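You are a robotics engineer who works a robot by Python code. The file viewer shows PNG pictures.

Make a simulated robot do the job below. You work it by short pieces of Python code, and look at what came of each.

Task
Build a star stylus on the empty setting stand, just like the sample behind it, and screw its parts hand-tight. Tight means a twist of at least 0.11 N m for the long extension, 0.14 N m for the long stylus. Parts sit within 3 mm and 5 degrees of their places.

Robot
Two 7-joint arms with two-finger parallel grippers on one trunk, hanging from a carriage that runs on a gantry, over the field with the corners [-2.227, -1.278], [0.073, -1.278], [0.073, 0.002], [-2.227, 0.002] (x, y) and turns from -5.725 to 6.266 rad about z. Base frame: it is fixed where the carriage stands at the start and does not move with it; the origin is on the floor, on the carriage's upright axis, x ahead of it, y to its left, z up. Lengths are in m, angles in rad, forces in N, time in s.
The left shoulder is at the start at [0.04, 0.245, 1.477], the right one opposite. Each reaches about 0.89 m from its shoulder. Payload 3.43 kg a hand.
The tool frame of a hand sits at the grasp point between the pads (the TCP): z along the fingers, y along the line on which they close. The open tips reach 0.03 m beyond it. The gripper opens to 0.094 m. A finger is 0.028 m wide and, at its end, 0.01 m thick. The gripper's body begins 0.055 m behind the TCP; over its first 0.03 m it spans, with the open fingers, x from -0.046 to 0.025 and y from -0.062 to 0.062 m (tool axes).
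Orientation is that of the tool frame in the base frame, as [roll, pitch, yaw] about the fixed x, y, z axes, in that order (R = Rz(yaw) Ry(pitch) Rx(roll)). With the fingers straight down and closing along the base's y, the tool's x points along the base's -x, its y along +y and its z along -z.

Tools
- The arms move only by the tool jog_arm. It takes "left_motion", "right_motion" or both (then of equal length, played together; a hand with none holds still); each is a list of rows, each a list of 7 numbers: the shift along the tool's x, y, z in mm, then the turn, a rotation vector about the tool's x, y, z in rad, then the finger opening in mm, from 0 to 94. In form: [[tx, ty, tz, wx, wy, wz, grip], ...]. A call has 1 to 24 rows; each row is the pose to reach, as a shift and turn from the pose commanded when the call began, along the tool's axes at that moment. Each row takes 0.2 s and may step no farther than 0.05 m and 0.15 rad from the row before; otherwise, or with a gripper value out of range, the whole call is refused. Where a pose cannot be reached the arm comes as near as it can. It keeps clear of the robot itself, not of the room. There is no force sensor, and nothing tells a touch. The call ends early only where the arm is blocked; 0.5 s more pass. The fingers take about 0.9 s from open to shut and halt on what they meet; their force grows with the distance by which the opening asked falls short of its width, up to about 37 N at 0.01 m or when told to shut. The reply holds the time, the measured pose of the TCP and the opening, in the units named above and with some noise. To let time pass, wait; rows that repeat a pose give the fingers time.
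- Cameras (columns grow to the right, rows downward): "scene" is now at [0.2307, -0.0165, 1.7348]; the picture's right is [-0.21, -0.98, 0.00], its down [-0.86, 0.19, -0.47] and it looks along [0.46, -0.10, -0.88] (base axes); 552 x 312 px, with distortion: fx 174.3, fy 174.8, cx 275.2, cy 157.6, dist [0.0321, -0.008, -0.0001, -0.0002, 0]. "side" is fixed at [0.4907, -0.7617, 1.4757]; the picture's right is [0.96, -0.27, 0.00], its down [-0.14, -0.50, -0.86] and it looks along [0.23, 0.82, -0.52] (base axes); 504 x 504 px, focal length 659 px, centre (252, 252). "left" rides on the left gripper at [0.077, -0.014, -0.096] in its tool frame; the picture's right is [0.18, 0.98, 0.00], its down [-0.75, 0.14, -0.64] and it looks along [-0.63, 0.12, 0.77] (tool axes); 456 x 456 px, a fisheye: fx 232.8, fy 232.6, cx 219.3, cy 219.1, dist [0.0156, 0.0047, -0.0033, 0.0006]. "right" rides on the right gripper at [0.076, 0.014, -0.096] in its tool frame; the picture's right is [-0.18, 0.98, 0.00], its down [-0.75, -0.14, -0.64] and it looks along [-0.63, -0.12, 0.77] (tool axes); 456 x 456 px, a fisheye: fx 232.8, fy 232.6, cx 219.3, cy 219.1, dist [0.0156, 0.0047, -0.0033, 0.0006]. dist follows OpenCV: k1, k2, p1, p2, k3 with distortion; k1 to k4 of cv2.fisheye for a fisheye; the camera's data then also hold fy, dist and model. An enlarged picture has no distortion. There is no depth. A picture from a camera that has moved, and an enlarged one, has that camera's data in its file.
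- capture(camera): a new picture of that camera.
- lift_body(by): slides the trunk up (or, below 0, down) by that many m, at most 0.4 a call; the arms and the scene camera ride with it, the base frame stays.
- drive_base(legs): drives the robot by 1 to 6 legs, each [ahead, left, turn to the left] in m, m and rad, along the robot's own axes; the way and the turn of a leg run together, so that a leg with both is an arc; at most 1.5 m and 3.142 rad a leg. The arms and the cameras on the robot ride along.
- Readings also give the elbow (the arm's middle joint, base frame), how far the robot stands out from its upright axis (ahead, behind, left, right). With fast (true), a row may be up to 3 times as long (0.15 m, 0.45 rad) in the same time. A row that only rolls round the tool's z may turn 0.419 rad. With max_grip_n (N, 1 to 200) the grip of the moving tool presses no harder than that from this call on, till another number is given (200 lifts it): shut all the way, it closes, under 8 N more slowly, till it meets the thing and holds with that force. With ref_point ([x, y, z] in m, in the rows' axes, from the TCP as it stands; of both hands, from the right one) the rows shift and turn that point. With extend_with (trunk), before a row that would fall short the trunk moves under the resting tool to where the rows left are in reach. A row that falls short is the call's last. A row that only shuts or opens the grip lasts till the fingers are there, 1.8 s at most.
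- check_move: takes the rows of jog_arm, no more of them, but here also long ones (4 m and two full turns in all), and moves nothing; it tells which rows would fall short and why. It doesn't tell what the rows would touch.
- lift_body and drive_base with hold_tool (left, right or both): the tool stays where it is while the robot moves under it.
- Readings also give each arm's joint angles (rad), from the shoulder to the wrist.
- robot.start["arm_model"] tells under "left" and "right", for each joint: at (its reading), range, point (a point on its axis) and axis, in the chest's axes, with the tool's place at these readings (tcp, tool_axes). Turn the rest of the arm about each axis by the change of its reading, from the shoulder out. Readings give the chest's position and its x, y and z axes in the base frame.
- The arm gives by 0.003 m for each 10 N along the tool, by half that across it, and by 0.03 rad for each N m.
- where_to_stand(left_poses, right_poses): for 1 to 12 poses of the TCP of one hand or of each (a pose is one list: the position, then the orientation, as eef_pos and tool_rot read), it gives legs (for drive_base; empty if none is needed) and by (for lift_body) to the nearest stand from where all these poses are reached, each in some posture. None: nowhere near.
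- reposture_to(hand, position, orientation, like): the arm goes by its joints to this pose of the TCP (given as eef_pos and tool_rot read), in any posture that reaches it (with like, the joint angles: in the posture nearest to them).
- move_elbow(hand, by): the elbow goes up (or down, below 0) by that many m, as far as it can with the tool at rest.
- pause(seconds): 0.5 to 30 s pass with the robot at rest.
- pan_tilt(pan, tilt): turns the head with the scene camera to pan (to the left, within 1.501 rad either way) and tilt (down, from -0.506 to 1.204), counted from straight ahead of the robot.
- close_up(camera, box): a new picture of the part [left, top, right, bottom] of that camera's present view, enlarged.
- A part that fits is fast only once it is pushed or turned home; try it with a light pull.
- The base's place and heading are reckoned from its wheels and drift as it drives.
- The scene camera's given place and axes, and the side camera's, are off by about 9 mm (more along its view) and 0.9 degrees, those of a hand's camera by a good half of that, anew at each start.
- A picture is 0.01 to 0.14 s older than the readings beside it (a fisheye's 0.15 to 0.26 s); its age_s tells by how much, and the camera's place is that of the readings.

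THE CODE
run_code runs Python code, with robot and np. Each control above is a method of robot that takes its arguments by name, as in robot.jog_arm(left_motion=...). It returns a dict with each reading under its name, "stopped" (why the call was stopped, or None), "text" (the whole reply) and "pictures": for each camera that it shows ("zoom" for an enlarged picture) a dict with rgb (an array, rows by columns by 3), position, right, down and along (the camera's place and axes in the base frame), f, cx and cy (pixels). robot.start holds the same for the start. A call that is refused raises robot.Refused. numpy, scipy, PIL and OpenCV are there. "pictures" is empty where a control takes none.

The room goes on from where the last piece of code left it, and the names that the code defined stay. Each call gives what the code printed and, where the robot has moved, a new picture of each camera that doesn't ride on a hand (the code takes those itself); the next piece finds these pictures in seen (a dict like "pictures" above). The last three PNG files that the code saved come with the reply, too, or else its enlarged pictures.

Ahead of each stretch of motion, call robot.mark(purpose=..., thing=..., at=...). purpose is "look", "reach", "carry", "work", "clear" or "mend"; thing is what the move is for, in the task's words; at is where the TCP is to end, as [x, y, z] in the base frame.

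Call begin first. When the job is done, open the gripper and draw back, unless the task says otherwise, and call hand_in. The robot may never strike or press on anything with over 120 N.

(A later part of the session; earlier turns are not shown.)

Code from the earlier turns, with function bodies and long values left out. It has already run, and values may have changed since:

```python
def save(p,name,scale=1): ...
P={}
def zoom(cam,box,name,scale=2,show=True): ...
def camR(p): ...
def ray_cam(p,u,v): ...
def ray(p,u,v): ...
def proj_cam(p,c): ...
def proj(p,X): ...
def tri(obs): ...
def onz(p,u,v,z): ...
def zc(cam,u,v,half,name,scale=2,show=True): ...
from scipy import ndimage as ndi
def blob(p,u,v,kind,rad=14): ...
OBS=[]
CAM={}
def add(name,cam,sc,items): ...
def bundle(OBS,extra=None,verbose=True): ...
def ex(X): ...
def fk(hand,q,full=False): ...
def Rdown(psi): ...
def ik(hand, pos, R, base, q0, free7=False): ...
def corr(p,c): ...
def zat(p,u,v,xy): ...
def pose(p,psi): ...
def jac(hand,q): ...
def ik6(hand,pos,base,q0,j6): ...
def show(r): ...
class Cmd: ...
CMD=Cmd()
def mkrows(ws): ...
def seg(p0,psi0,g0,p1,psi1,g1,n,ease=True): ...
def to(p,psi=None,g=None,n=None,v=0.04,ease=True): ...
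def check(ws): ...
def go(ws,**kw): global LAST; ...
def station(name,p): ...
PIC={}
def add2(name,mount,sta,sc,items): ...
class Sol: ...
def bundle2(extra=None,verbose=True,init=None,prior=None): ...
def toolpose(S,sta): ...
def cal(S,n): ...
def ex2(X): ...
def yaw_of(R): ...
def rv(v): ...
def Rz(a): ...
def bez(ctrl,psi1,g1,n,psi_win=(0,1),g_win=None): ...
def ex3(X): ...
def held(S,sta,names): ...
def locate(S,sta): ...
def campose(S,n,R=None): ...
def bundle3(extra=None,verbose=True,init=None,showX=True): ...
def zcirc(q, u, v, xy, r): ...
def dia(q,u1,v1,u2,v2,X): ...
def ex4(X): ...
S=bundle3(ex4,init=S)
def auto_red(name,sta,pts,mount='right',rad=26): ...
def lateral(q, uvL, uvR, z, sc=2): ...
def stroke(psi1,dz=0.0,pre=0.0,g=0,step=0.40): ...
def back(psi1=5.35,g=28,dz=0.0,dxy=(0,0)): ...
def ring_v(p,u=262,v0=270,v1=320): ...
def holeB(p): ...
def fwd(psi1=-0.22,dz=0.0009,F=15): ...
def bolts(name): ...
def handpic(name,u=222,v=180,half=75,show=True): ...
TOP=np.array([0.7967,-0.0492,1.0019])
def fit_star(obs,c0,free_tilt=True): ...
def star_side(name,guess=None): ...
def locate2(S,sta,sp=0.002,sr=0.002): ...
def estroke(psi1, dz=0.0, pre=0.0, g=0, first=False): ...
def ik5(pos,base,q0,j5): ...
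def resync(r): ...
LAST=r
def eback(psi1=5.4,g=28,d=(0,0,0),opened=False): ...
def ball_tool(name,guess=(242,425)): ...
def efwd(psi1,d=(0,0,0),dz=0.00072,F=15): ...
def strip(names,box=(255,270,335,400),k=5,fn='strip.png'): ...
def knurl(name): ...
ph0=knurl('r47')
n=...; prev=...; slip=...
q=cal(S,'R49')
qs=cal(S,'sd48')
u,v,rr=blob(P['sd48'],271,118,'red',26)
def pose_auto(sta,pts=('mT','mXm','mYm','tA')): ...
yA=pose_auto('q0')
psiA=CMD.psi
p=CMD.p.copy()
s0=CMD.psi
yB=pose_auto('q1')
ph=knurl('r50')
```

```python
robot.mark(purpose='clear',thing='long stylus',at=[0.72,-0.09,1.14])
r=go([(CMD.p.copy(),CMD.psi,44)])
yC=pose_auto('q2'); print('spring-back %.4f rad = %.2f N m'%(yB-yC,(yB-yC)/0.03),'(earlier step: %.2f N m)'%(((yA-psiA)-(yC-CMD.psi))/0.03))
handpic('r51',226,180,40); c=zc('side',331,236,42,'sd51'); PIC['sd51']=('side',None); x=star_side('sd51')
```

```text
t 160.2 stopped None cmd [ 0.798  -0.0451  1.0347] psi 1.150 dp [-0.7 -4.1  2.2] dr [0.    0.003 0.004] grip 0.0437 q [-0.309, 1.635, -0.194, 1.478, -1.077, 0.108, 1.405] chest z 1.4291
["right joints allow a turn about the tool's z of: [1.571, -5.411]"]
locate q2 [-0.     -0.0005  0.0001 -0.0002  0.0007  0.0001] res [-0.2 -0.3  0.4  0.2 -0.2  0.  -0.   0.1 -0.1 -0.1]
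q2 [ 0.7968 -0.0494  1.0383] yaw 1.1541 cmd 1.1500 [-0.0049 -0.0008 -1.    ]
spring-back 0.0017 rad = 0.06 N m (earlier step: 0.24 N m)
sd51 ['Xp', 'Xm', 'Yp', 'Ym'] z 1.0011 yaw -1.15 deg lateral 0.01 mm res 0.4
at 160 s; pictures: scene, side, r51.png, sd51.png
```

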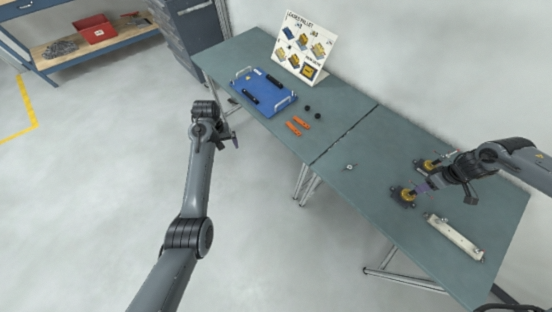

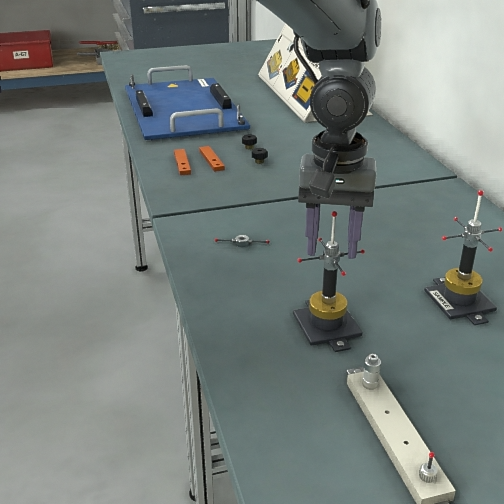

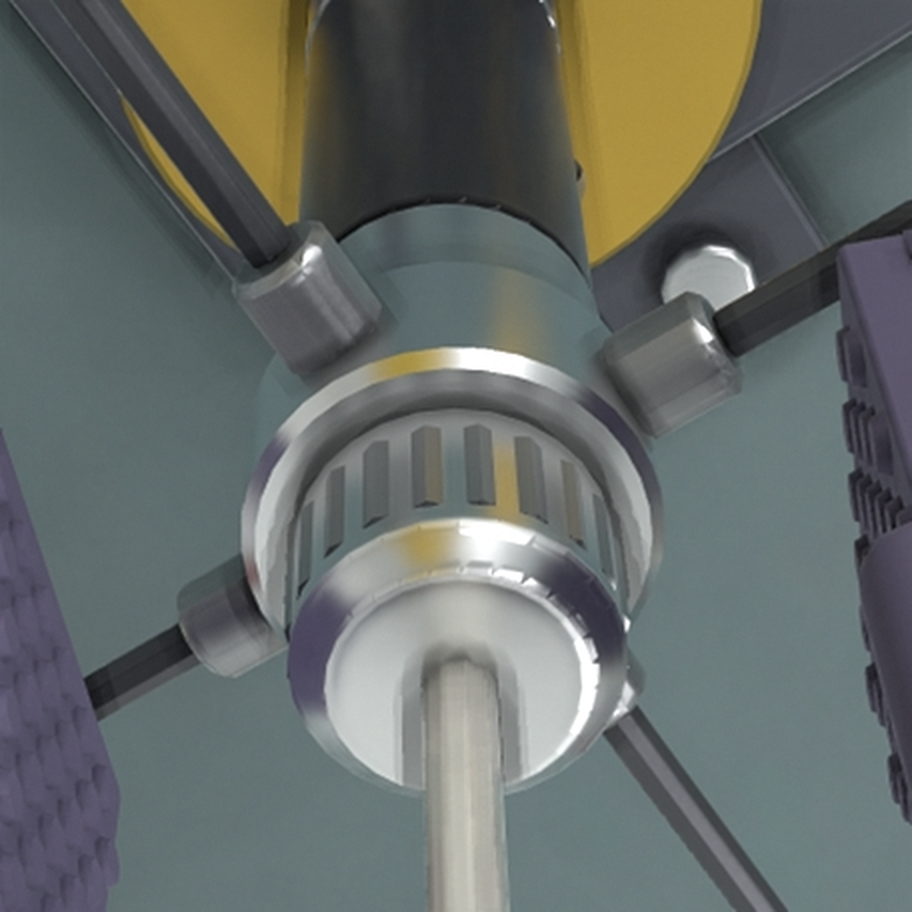

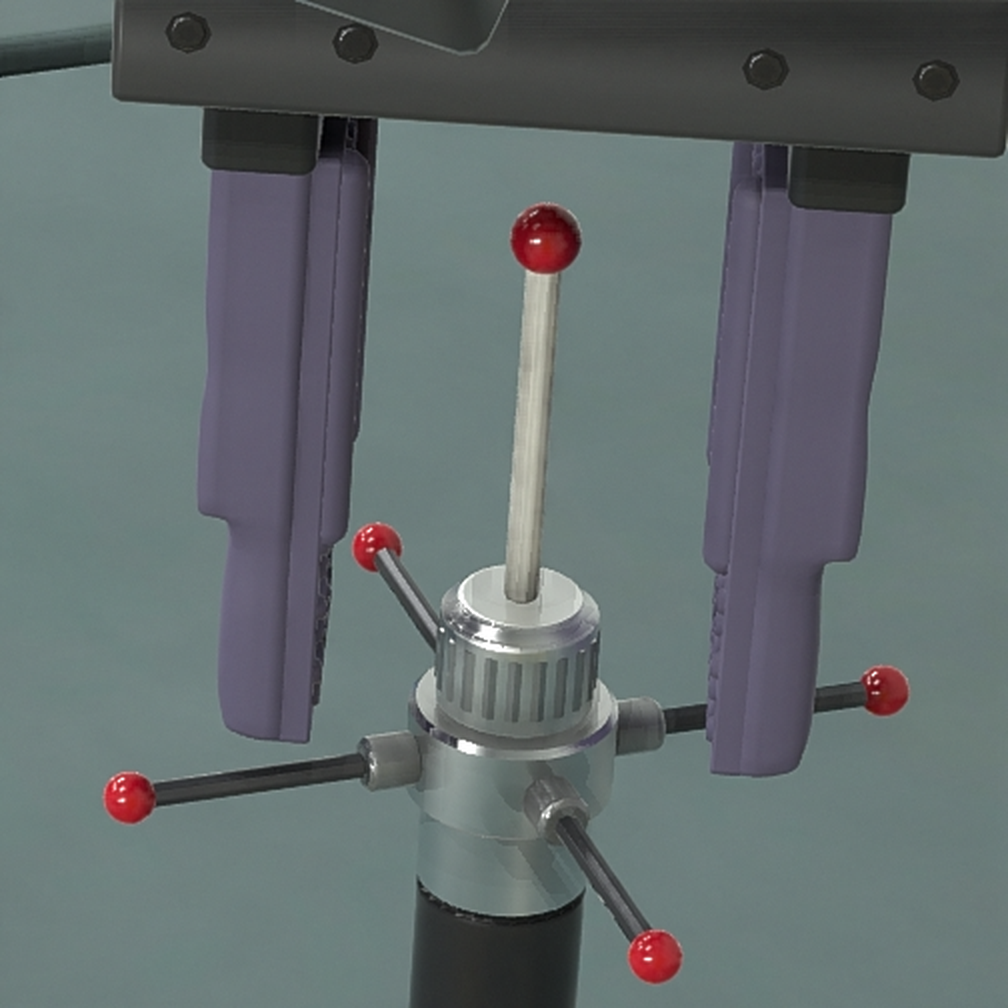

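```python
print(CMD.__dict__ if hasattr(CMD,'__dict__') else CMD)
print({k:(v if k not in ('pictures','text') else '...') for k,v in LAST.items()} if isinstance(LAST,dict) else type(LAST))
c=zc('side',331,236,70,'now_side')
handpic('now_hand',226,200,90)
```

```text
{'p': array([ 0.798 , -0.0451,  1.0347]), 'R': array([[-0.4085, -0.9128,  0.    ],
       [-0.9128,  0.4085,  0.    ],
       [ 0.    ,  0.    , -1.    ]]), 'psi': np.float64(1.15), 'g': 44}
{'stopped': None, 'text': '...', 'clock': 160.2, 'left_eef_pos': [0.2958, 0.6215, 1.0971], 'left_tool_rot': [-3.141, 0.002, -2.091], 'left_grip_width': 0.094, 'left_joint angles': [0.803, -0.152, -0.143, 1.031, -0.007, -1.847, 0.215], 'left_elbow': [0.0583, 0.3564, 1.2176], 'right_eef_pos': [0.7973, -0.0492, 1.0369], 'right_tool_rot': [3.139, -0.001, -1.988], 'right_grip_width': 0.0437, 'right_joint angles': [-0.309, 1.635, -0.194, 1.478, -1.077, 0.108, 1.405], 'right_elbow': [0.6188, -0.2264, 1.436], "right joints allow a turn about the tool's z of": [1.571, -5.411], 'trunk travel left (down, up)': [-0.582, 0.199], 'robot x, y, heading': [0.0732, -0.0041, 1.051], 'stands out': [0.696, 0.094, 0.312, 0.704], 'chest position': [0.0723, -0.001, 1.4291], 'chest axes': [[0.4968, 0.8679, 0.0], [-0.8679, 0.4968, 0.0], [0.0, 0.0, 1.0]], 'head pan, tilt': [-0.215, 1.079], 'pictures': '...'}
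at 160 s; pictures: now_side.png, now_hand.png
```

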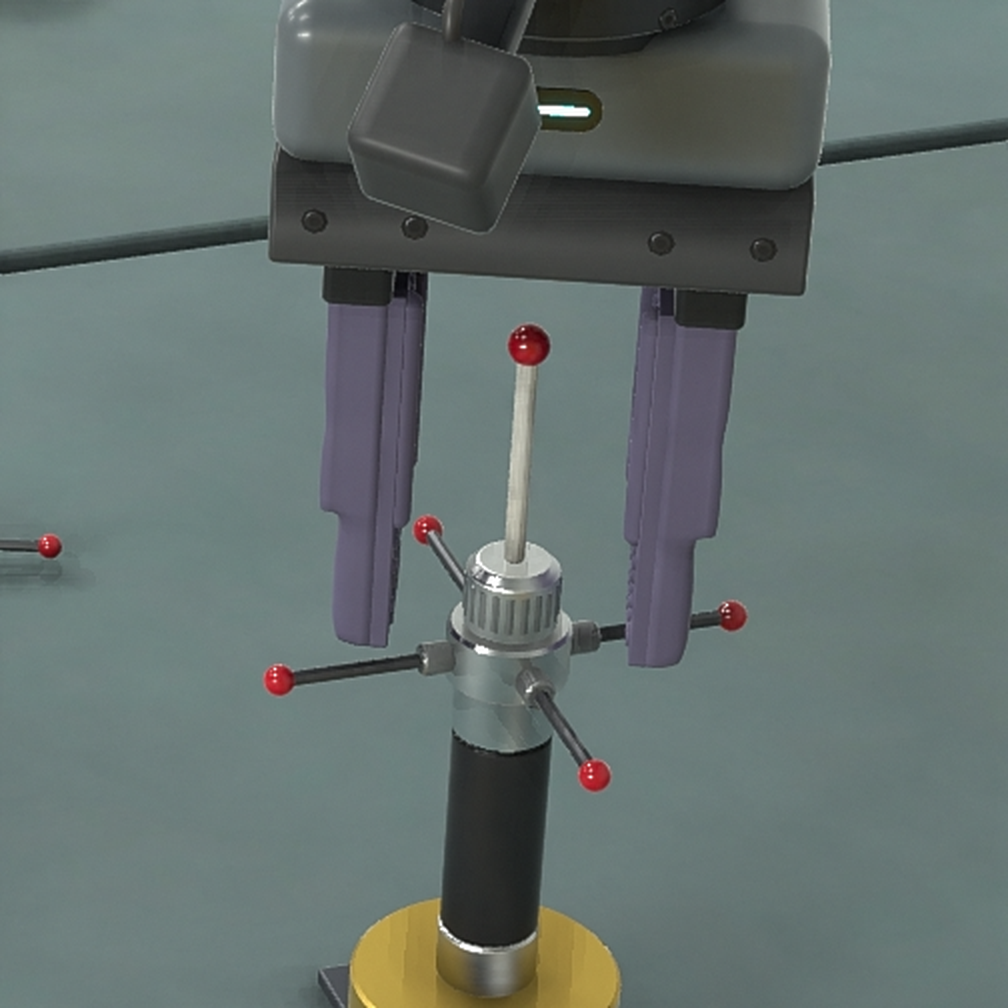

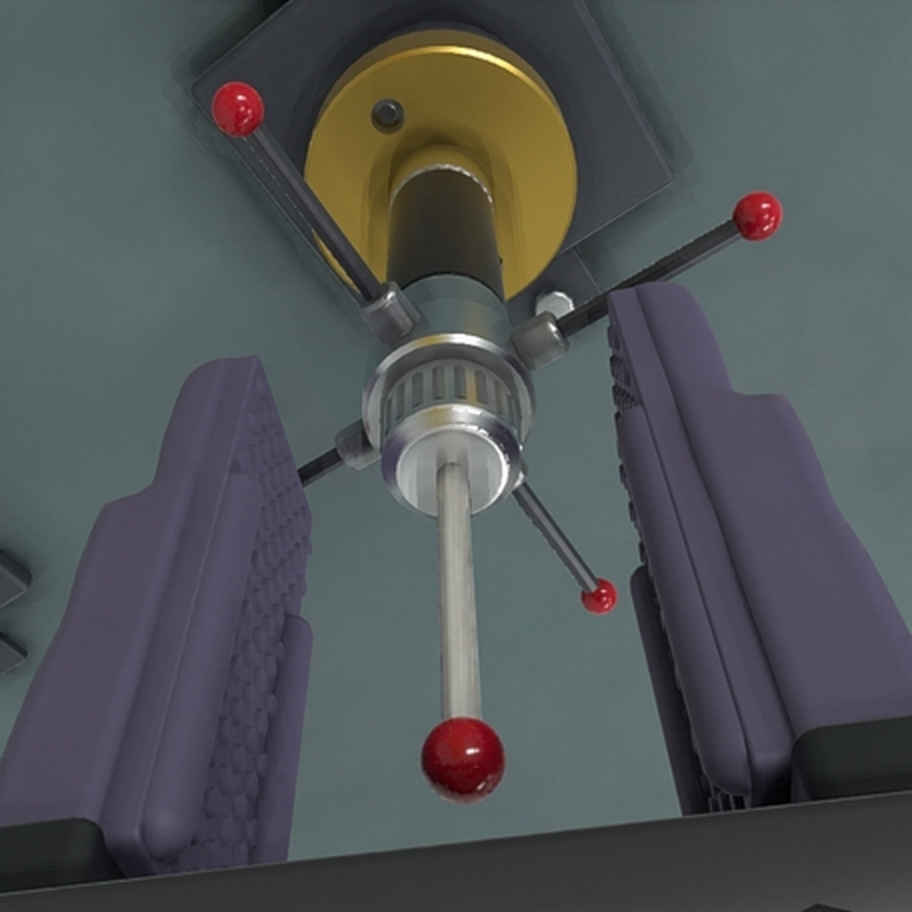

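```python
def obs(tag,pose=True):
    c=zc('side',331,236,42,'sd'+tag,show=False); PIC['sd'+tag]=('side',None); x=star_side('sd'+tag)
    handpic('r'+tag,226,180,40,show=False); k=knurl('r'+tag)
    y=pose_auto('q'+tag) if pose else None
    print('   knurl phase %.3f'%k)
    return np.degrees(x[1]),k,y
H=[obs('60')]
robot.mark(purpose='work',thing='long stylus',at=[0.797,-0.049,1.039])
p=CMD.p+np.array([0,0,0.001])
go([(p,CMD.psi,32),(p,CMD.psi,0)],max_grip_n=27)
H.append(obs('61'))
for i in range(3):
    go([(p,CMD.psi-0.025,0),(p,CMD.psi-0.05,0)])
    H.append(obs('62_%d'%i))
    if H[-1][0]<-2.2: break
print(np.array(H))
c=zc('side',331,236,42,'sd63')
```

```text
sd60 ['Xp', 'Xm', 'Yp', 'Ym'] z 1.0011 yaw -1.16 deg lateral 0.01 mm res 0.4
locate q60 [-0.     -0.0005  0.0001 -0.0002  0.0007  0.0001] res [-0.2 -0.3  0.4  0.2 -0.2  0.  -0.   0.1 -0.1 -0.1]
q60 [ 0.7968 -0.0494  1.0383] yaw 1.1541 cmd 1.1500 [-0.0049 -0.0008 -1.    ]
   knurl phase 0.142
t 161.8 stopped None cmd [ 0.798  -0.0451  1.0357] psi 1.150 dp [ 0.2 -4.2  1.3] dr [-0.003  0.002  0.005] grip 0.0166 q [-0.314, 1.628, -0.175, 1.475, -1.091, 0.101, 1.4] chest z 1.4292
["right joints allow a turn about the tool's z of: [1.571, -5.411]"]
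sd61 ['Xp', 'Xm', 'Ym'] z 1.0010 yaw -1.32 deg lateral 0.18 mm res 0.2
locate q61 [-0.0012  0.0001  0.0008  0.0004  0.0014 -0.0001] res [-0.  -0.2  0.2  0.1 -0.2  0.1  0.   0.1 -0.  -0.1]
q61 [ 0.7972 -0.0488  1.039 ] yaw 1.1543 cmd 1.1500 [-0.0049 -0.0018 -1.    ]
   knurl phase 0.131
t 162.5 stopped None cmd [ 0.798  -0.0451  1.0357] psi 1.100 dp [-0.1 -4.1  1.3] dr [-0.001  0.002  0.003] grip 0.0165 q [-0.302, 1.63, -0.19, 1.477, -1.087, 0.101, 1.452] chest z 1.4291
["right joints allow a turn about the tool's z of: [1.571, -5.411]"]
sd62_0 ['Xp', 'Xm', 'Ym'] z 1.0010 yaw -1.47 deg lateral -0.01 mm res 0.3
locate q62_0 [-0.0009 -0.0006  0.0003  0.0035 -0.0003  0.0204] res [-0.7 -0.1  0.4  0.1  0.4  0.1 -0.2 -0.1]
q62_0 [ 0.797  -0.0491  1.0391] yaw 1.1251 cmd 1.1000 [-0.004   0.0006 -1.    ]
   knurl phase 0.107
t 163.1 stopped None cmd [ 0.798  -0.0451  1.0357] psi 1.050 dp [-0.6 -3.6  2.8] dr [-0.001  0.     0.011] grip 0.0165 q [-0.288, 1.634, -0.208, 1.484, -1.082, 0.099, 1.501] chest z 1.4292
["right joints allow a turn about the tool's z of: [1.396, -5.411]"]
sd62_1 ['Xp', 'Xm', 'Ym'] z 1.0011 yaw -1.42 deg lateral -0.47 mm res 0.9
locate q62_1 [-0.0003  0.0001  0.0003 -0.0015  0.0007  0.0149] res [ 0.7  0.2 -0.4 -0.3  0.1  0.2 -0.4 -0.1]
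q62_1 [ 0.7964 -0.0485  1.0392] yaw 1.0753 cmd 1.0500 [-0.0014 -0.0037 -1.    ]
   knurl phase 0.074
t 163.7 stopped None cmd [ 0.798  -0.0451  1.0357] psi 1.000 dp [-1.2 -2.5  1.8] dr [-0.006 -0.005  0.011] grip 0.0165 q [-0.284, 1.621, -0.194, 1.484, -1.1, 0.082, 1.548] chest z 1.4292
["right joints allow a turn about the tool's z of: [1.571, -5.585]"]
sd62_2 ['Xp', 'Xm', 'Ym'] z 1.0016 yaw -1.57 deg lateral -0.73 mm res 1.3
locate q62_2 [-0.001   0.0013  0.003   0.0011 -0.0028  0.0002] res [-0.   0.1  0.  -0. ]
q62_2 [ 0.796  -0.048   1.0415] yaw 1.0084 cmd 1.0000 [ 0.0064 -0.0048 -1.    ]
   knurl phase 0.061
[[-1.1567  0.142   1.1541]
 [-1.3242  0.1309  1.1543]
 [-1.4654  0.1073  1.1251]
 [-1.4225  0.0737  1.0753]
 [-1.5736  0.0607  1.0084]]
at 164 s; pictures: scene, side, sd63.png
```

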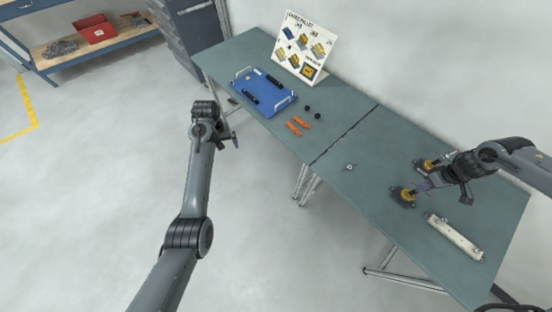

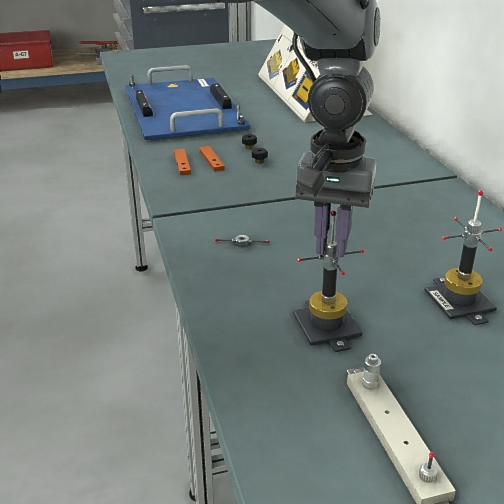

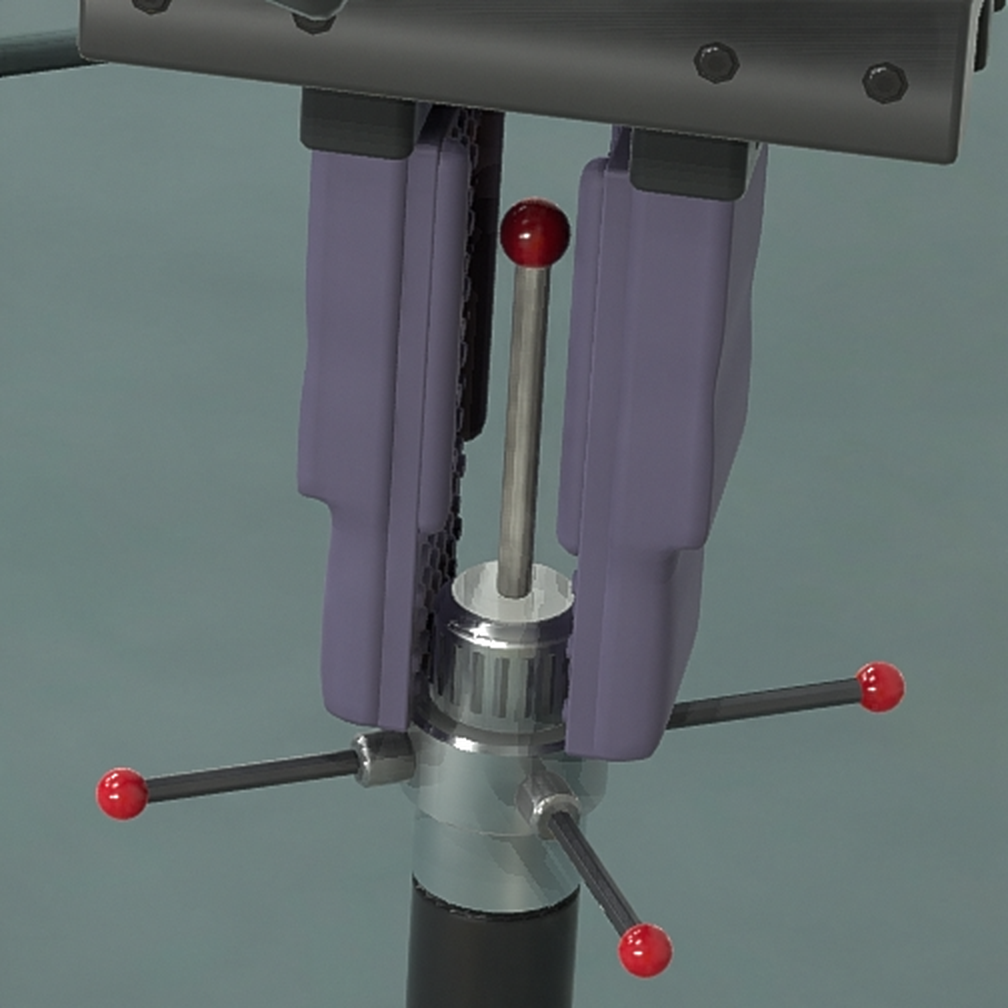

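```python
H.append(obs('64'))
robot.mark(purpose='clear',thing='long stylus',at=[0.72,-0.09,1.14])
go([(CMD.p,CMD.psi,44)])
H.append(obs('65'))
print(np.array(H))
c=zc('side',331,265,75,'sd66')
```

```text
sd64 ['Xp', 'Xm', 'Ym'] z 1.0016 yaw -1.57 deg lateral -0.72 mm res 1.2
locate q64 [ 0.0002  0.0007  0.0005  0.0052 -0.0003 -0.0052] res [-0.1 -0.   0.1  0. ]
q64 [ 0.7972 -0.0486  1.039 ] yaw 1.0030 cmd 1.0000 [ 0.0039 -0.0007 -1.    ]
   knurl phase 0.061
t 164.6 stopped None cmd [ 0.798  -0.0451  1.0357] psi 1.000 dp [-1.  -2.   2.1] dr [-0.     0.003 -0.   ] grip 0.0437 q [-0.283, 1.621, -0.199, 1.48, -1.098, 0.093, 1.555] chest z 1.4292
["right joints allow a turn about the tool's z of: [1.571, -5.585]"]
sd65 ['Xp', 'Xm', 'Yp', 'Ym'] z 1.0011 yaw -1.54 deg lateral 0.01 mm res 0.4
locate q65 [ 0.0007  0.0002  0.001  -0.0021 -0.     -0.0015] res [ 8.6  6.7 -0.3 -1.  -0.8 -1.4  0.2  0.5 -0.4  0.2]
q65 [ 0.7956 -0.0466  1.0395] yaw 1.0005 cmd 1.0000 [-0.0038 -0.0026 -1.    ]
   knurl phase 0.107
[[-1.1567  0.142   1.1541]
 [-1.3242  0.1309  1.1543]
 [-1.4654  0.1073  1.1251]
 [-1.4225  0.0737  1.0753]
 [-1.5736  0.0607  1.0084]
 [-1.5657  0.0608  1.003 ]
 [-1.5396  0.1073  1.0005]]
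at 165 s; pictures: scene, side, sd66.png
```

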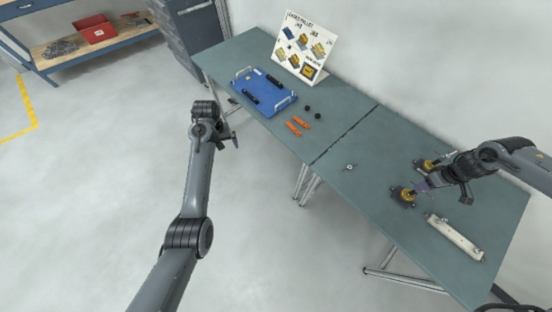

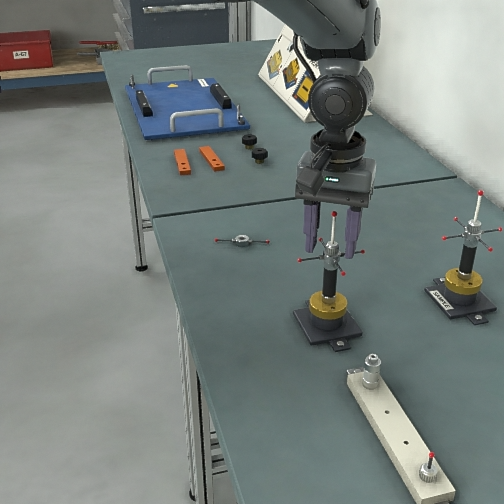

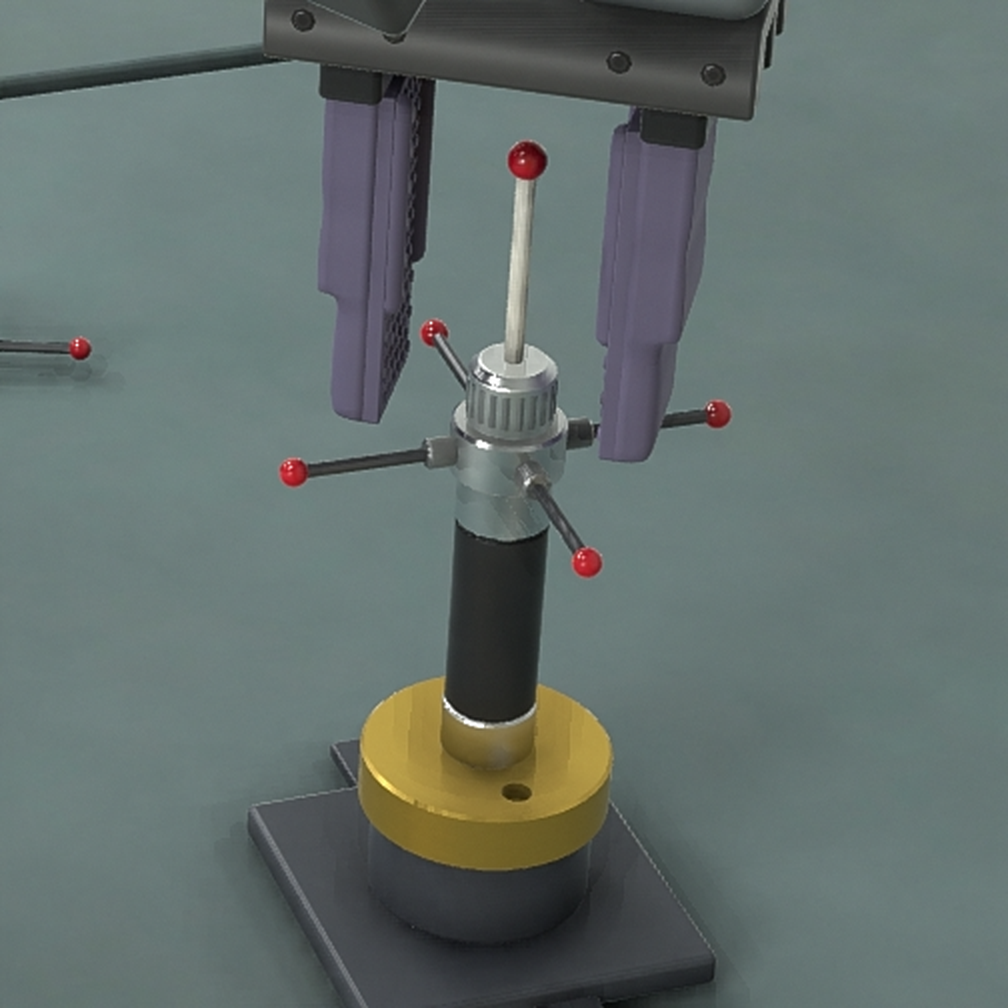

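```python
ws=bez([CMD.p+np.array([0,0,0.09]),CMD.p+np.array([0,0,0.125]),[0.70,-0.10,1.16]],CMD.psi,70,9,g_win=0.2)
for w in ws: print(np.round(w[0],4),w[1],w[2])
check(ws)
```

```text
[ 0.798  -0.0451  1.049 ] 0.9999999999999998 44
[ 0.7978 -0.0452  1.0693] 0.9999999999999998 70
[ 0.7963 -0.046   1.0947] 0.9999999999999998 70
[ 0.7904 -0.0493  1.1223] 0.9999999999999998 70
[ 0.7742 -0.0584  1.1446] 0.9999999999999998 70
[ 0.7513 -0.0713  1.1551] 0.9999999999999998 70
[ 0.7294 -0.0836  1.1589] 0.9999999999999998 70
[ 0.7116 -0.0935  1.1599] 0.9999999999999998 70
[ 0.7  -0.1   1.16] 0.9999999999999998 70
every row is in reach
at 165 s; pictures: scene, side
```

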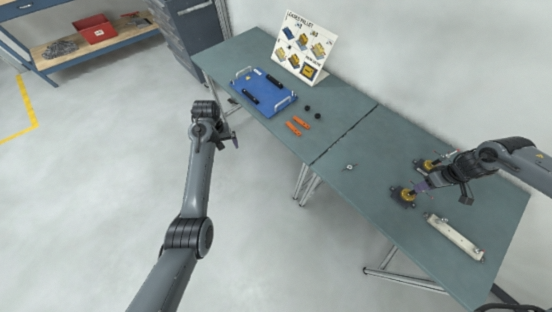

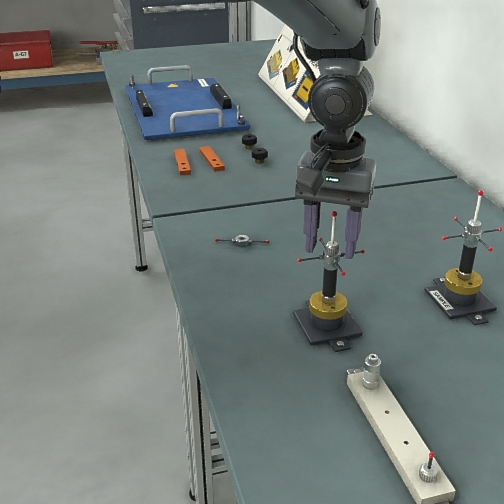

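```python
robot.mark(purpose='clear',thing='star stylus',at=[0.70,-0.10,1.16])
ws=[(p,psi,(g if g==44 else 84)) for p,psi,g in ws]
go(ws,max_grip_n=200)
c=zc('side',331,236,42,'sd70',show=False); PIC['sd70']=('side',None); star_side('sd70')
c=zc('side',331,275,80,'fin_build')
c=zc('side',462,255,80,'fin_sample')
c=zc('side',395,425,80,'fin_rack')
```

```text
t 166.8 stopped None cmd [ 0.7  -0.1   1.16] psi 1.000 dp [-0.7 -2.2  0. ] dr [ 0.001  0.002 -0.   ] grip 0.0836 q [0.353, 2.187, -0.969, 2.073, -0.841, 0.271, 1.824] chest z 1.4291
["right joints allow a turn about the tool's z of: [1.222, -5.061]"]
sd70 ['Xp', 'Xm', 'Yp', 'Ym'] z 1.0012 yaw -1.50 deg lateral 0.00 mm res 0.6
at 167 s; pictures: scene, side, fin_build.png, fin_sample.png, fin_rack.png
```

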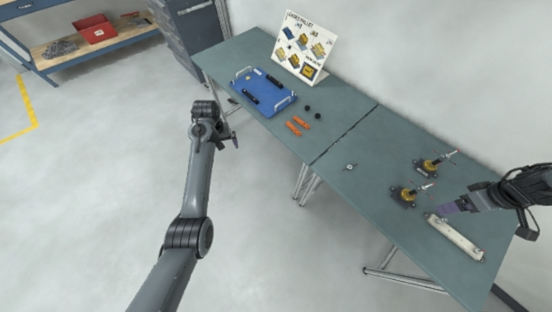

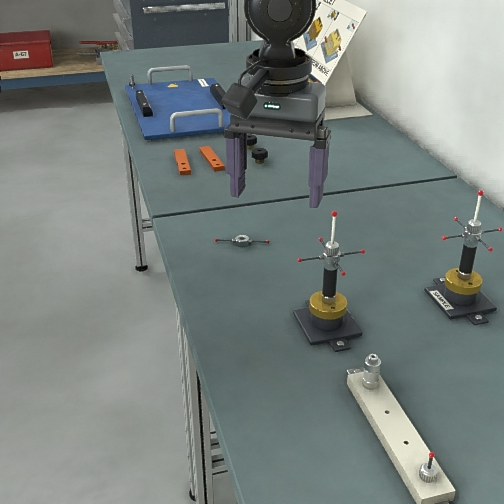

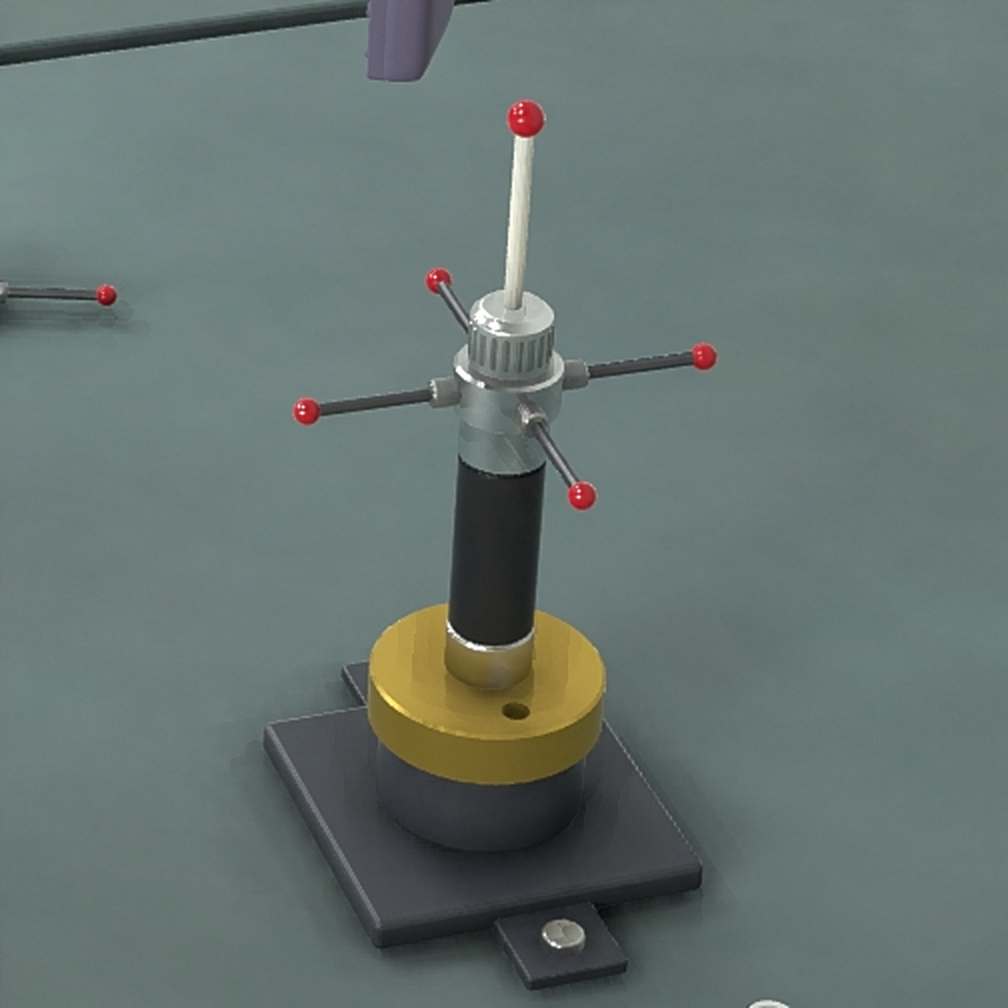

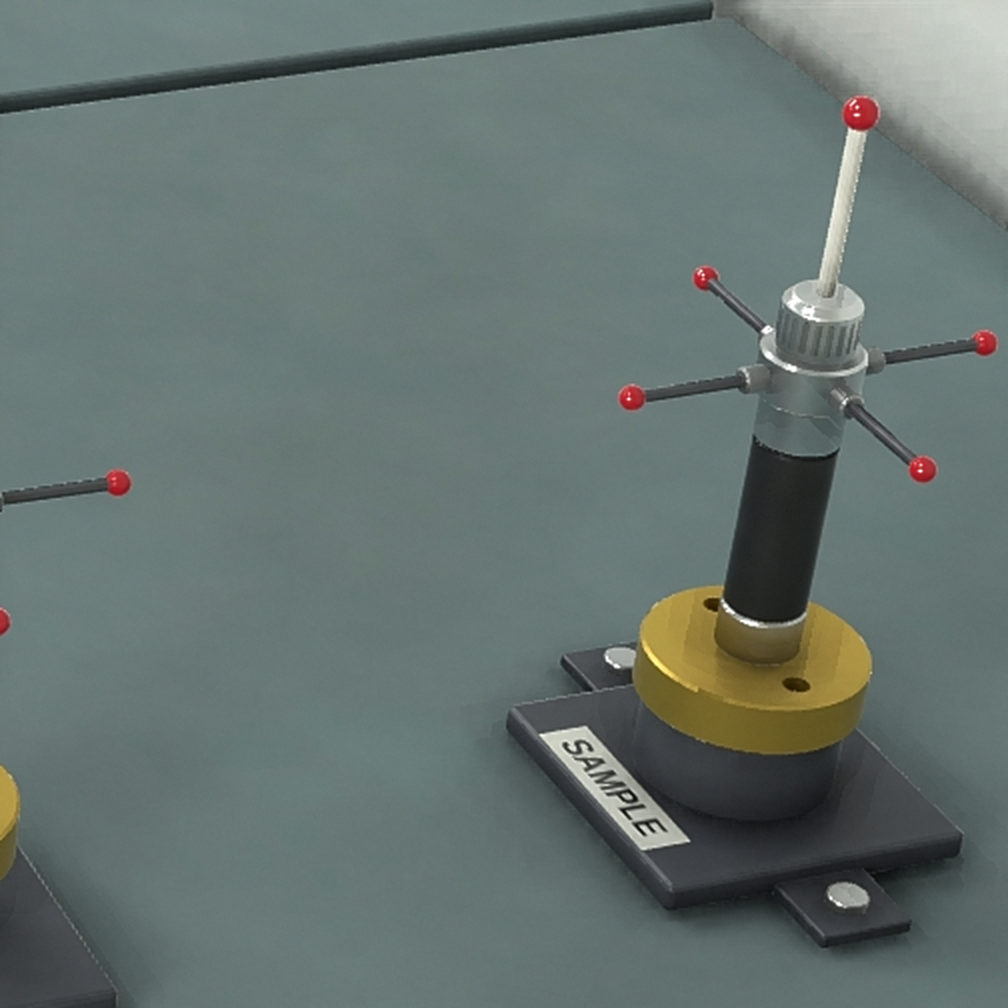

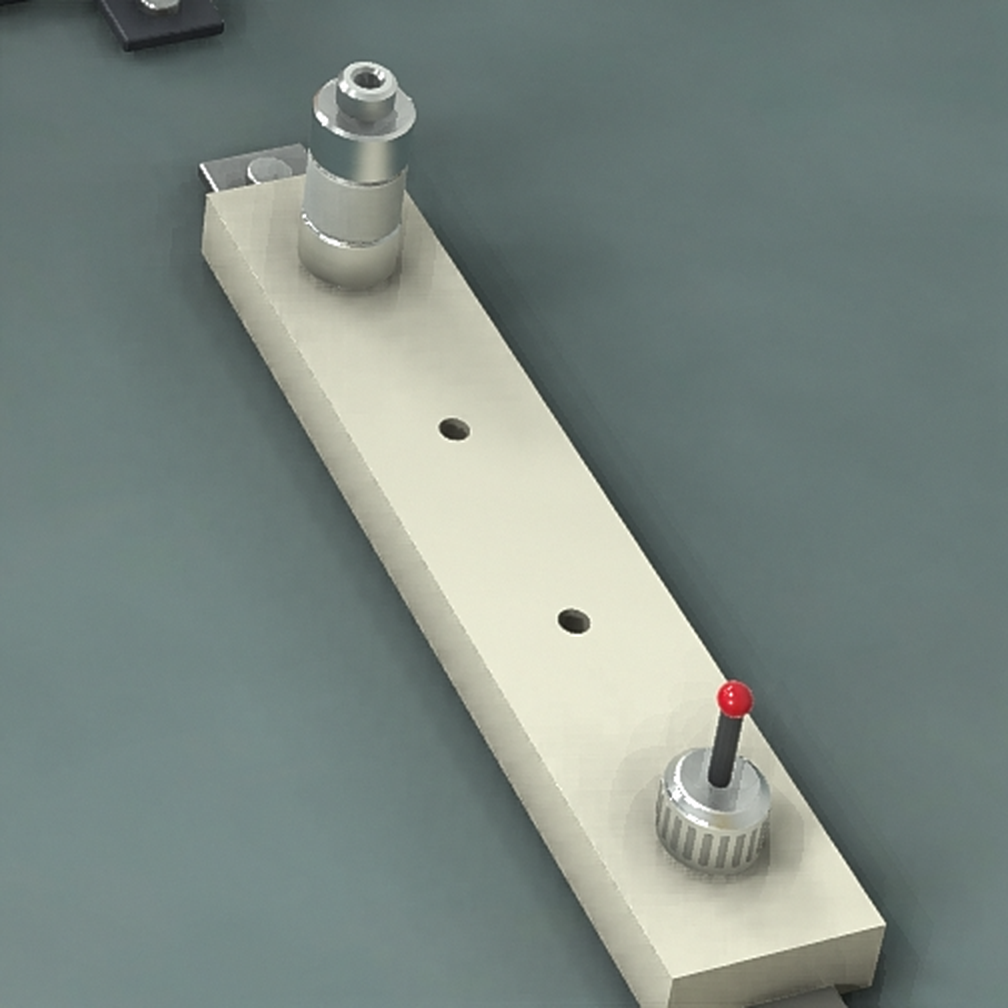

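```python
from PIL import Image
a=robot.start['pictures']['side']['rgb']; b=robot.capture(camera='side')['pictures']['side']['rgb']
d=np.clip(np.abs(a.astype(int)-b.astype(int))*3,0,255).astype(np.uint8)
Image.fromarray(np.hstack([a,b,d])).save('cmp_final.png')
```

```text
at 167 s; pictures: cmp_final.png
```

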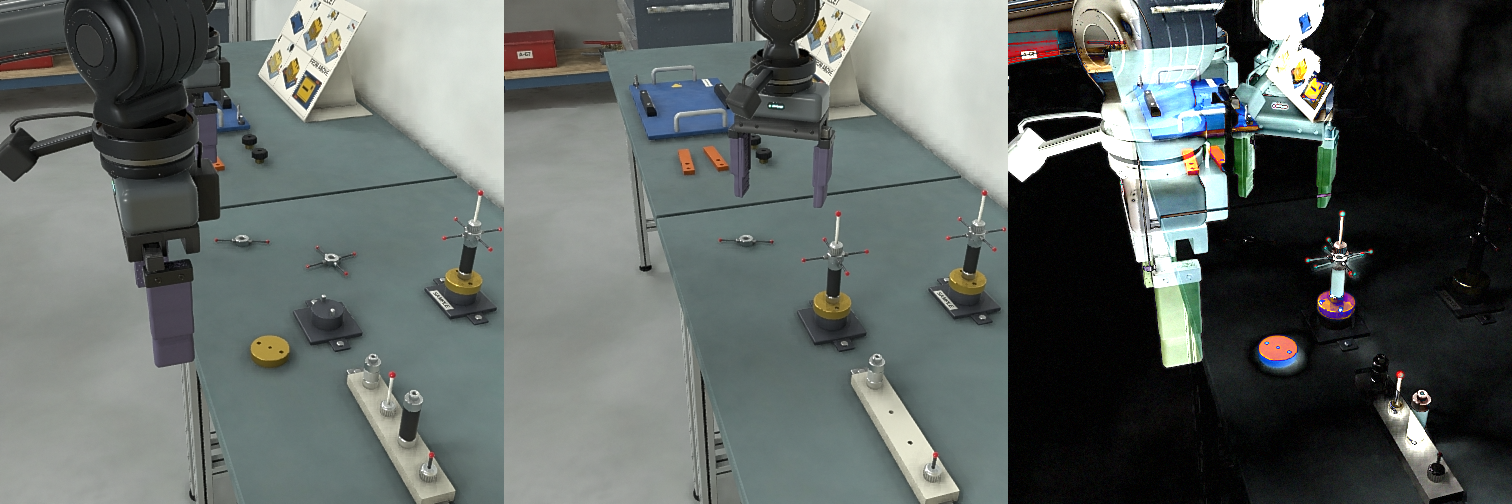

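Request:
hand_in()

```text
Handed in.
```

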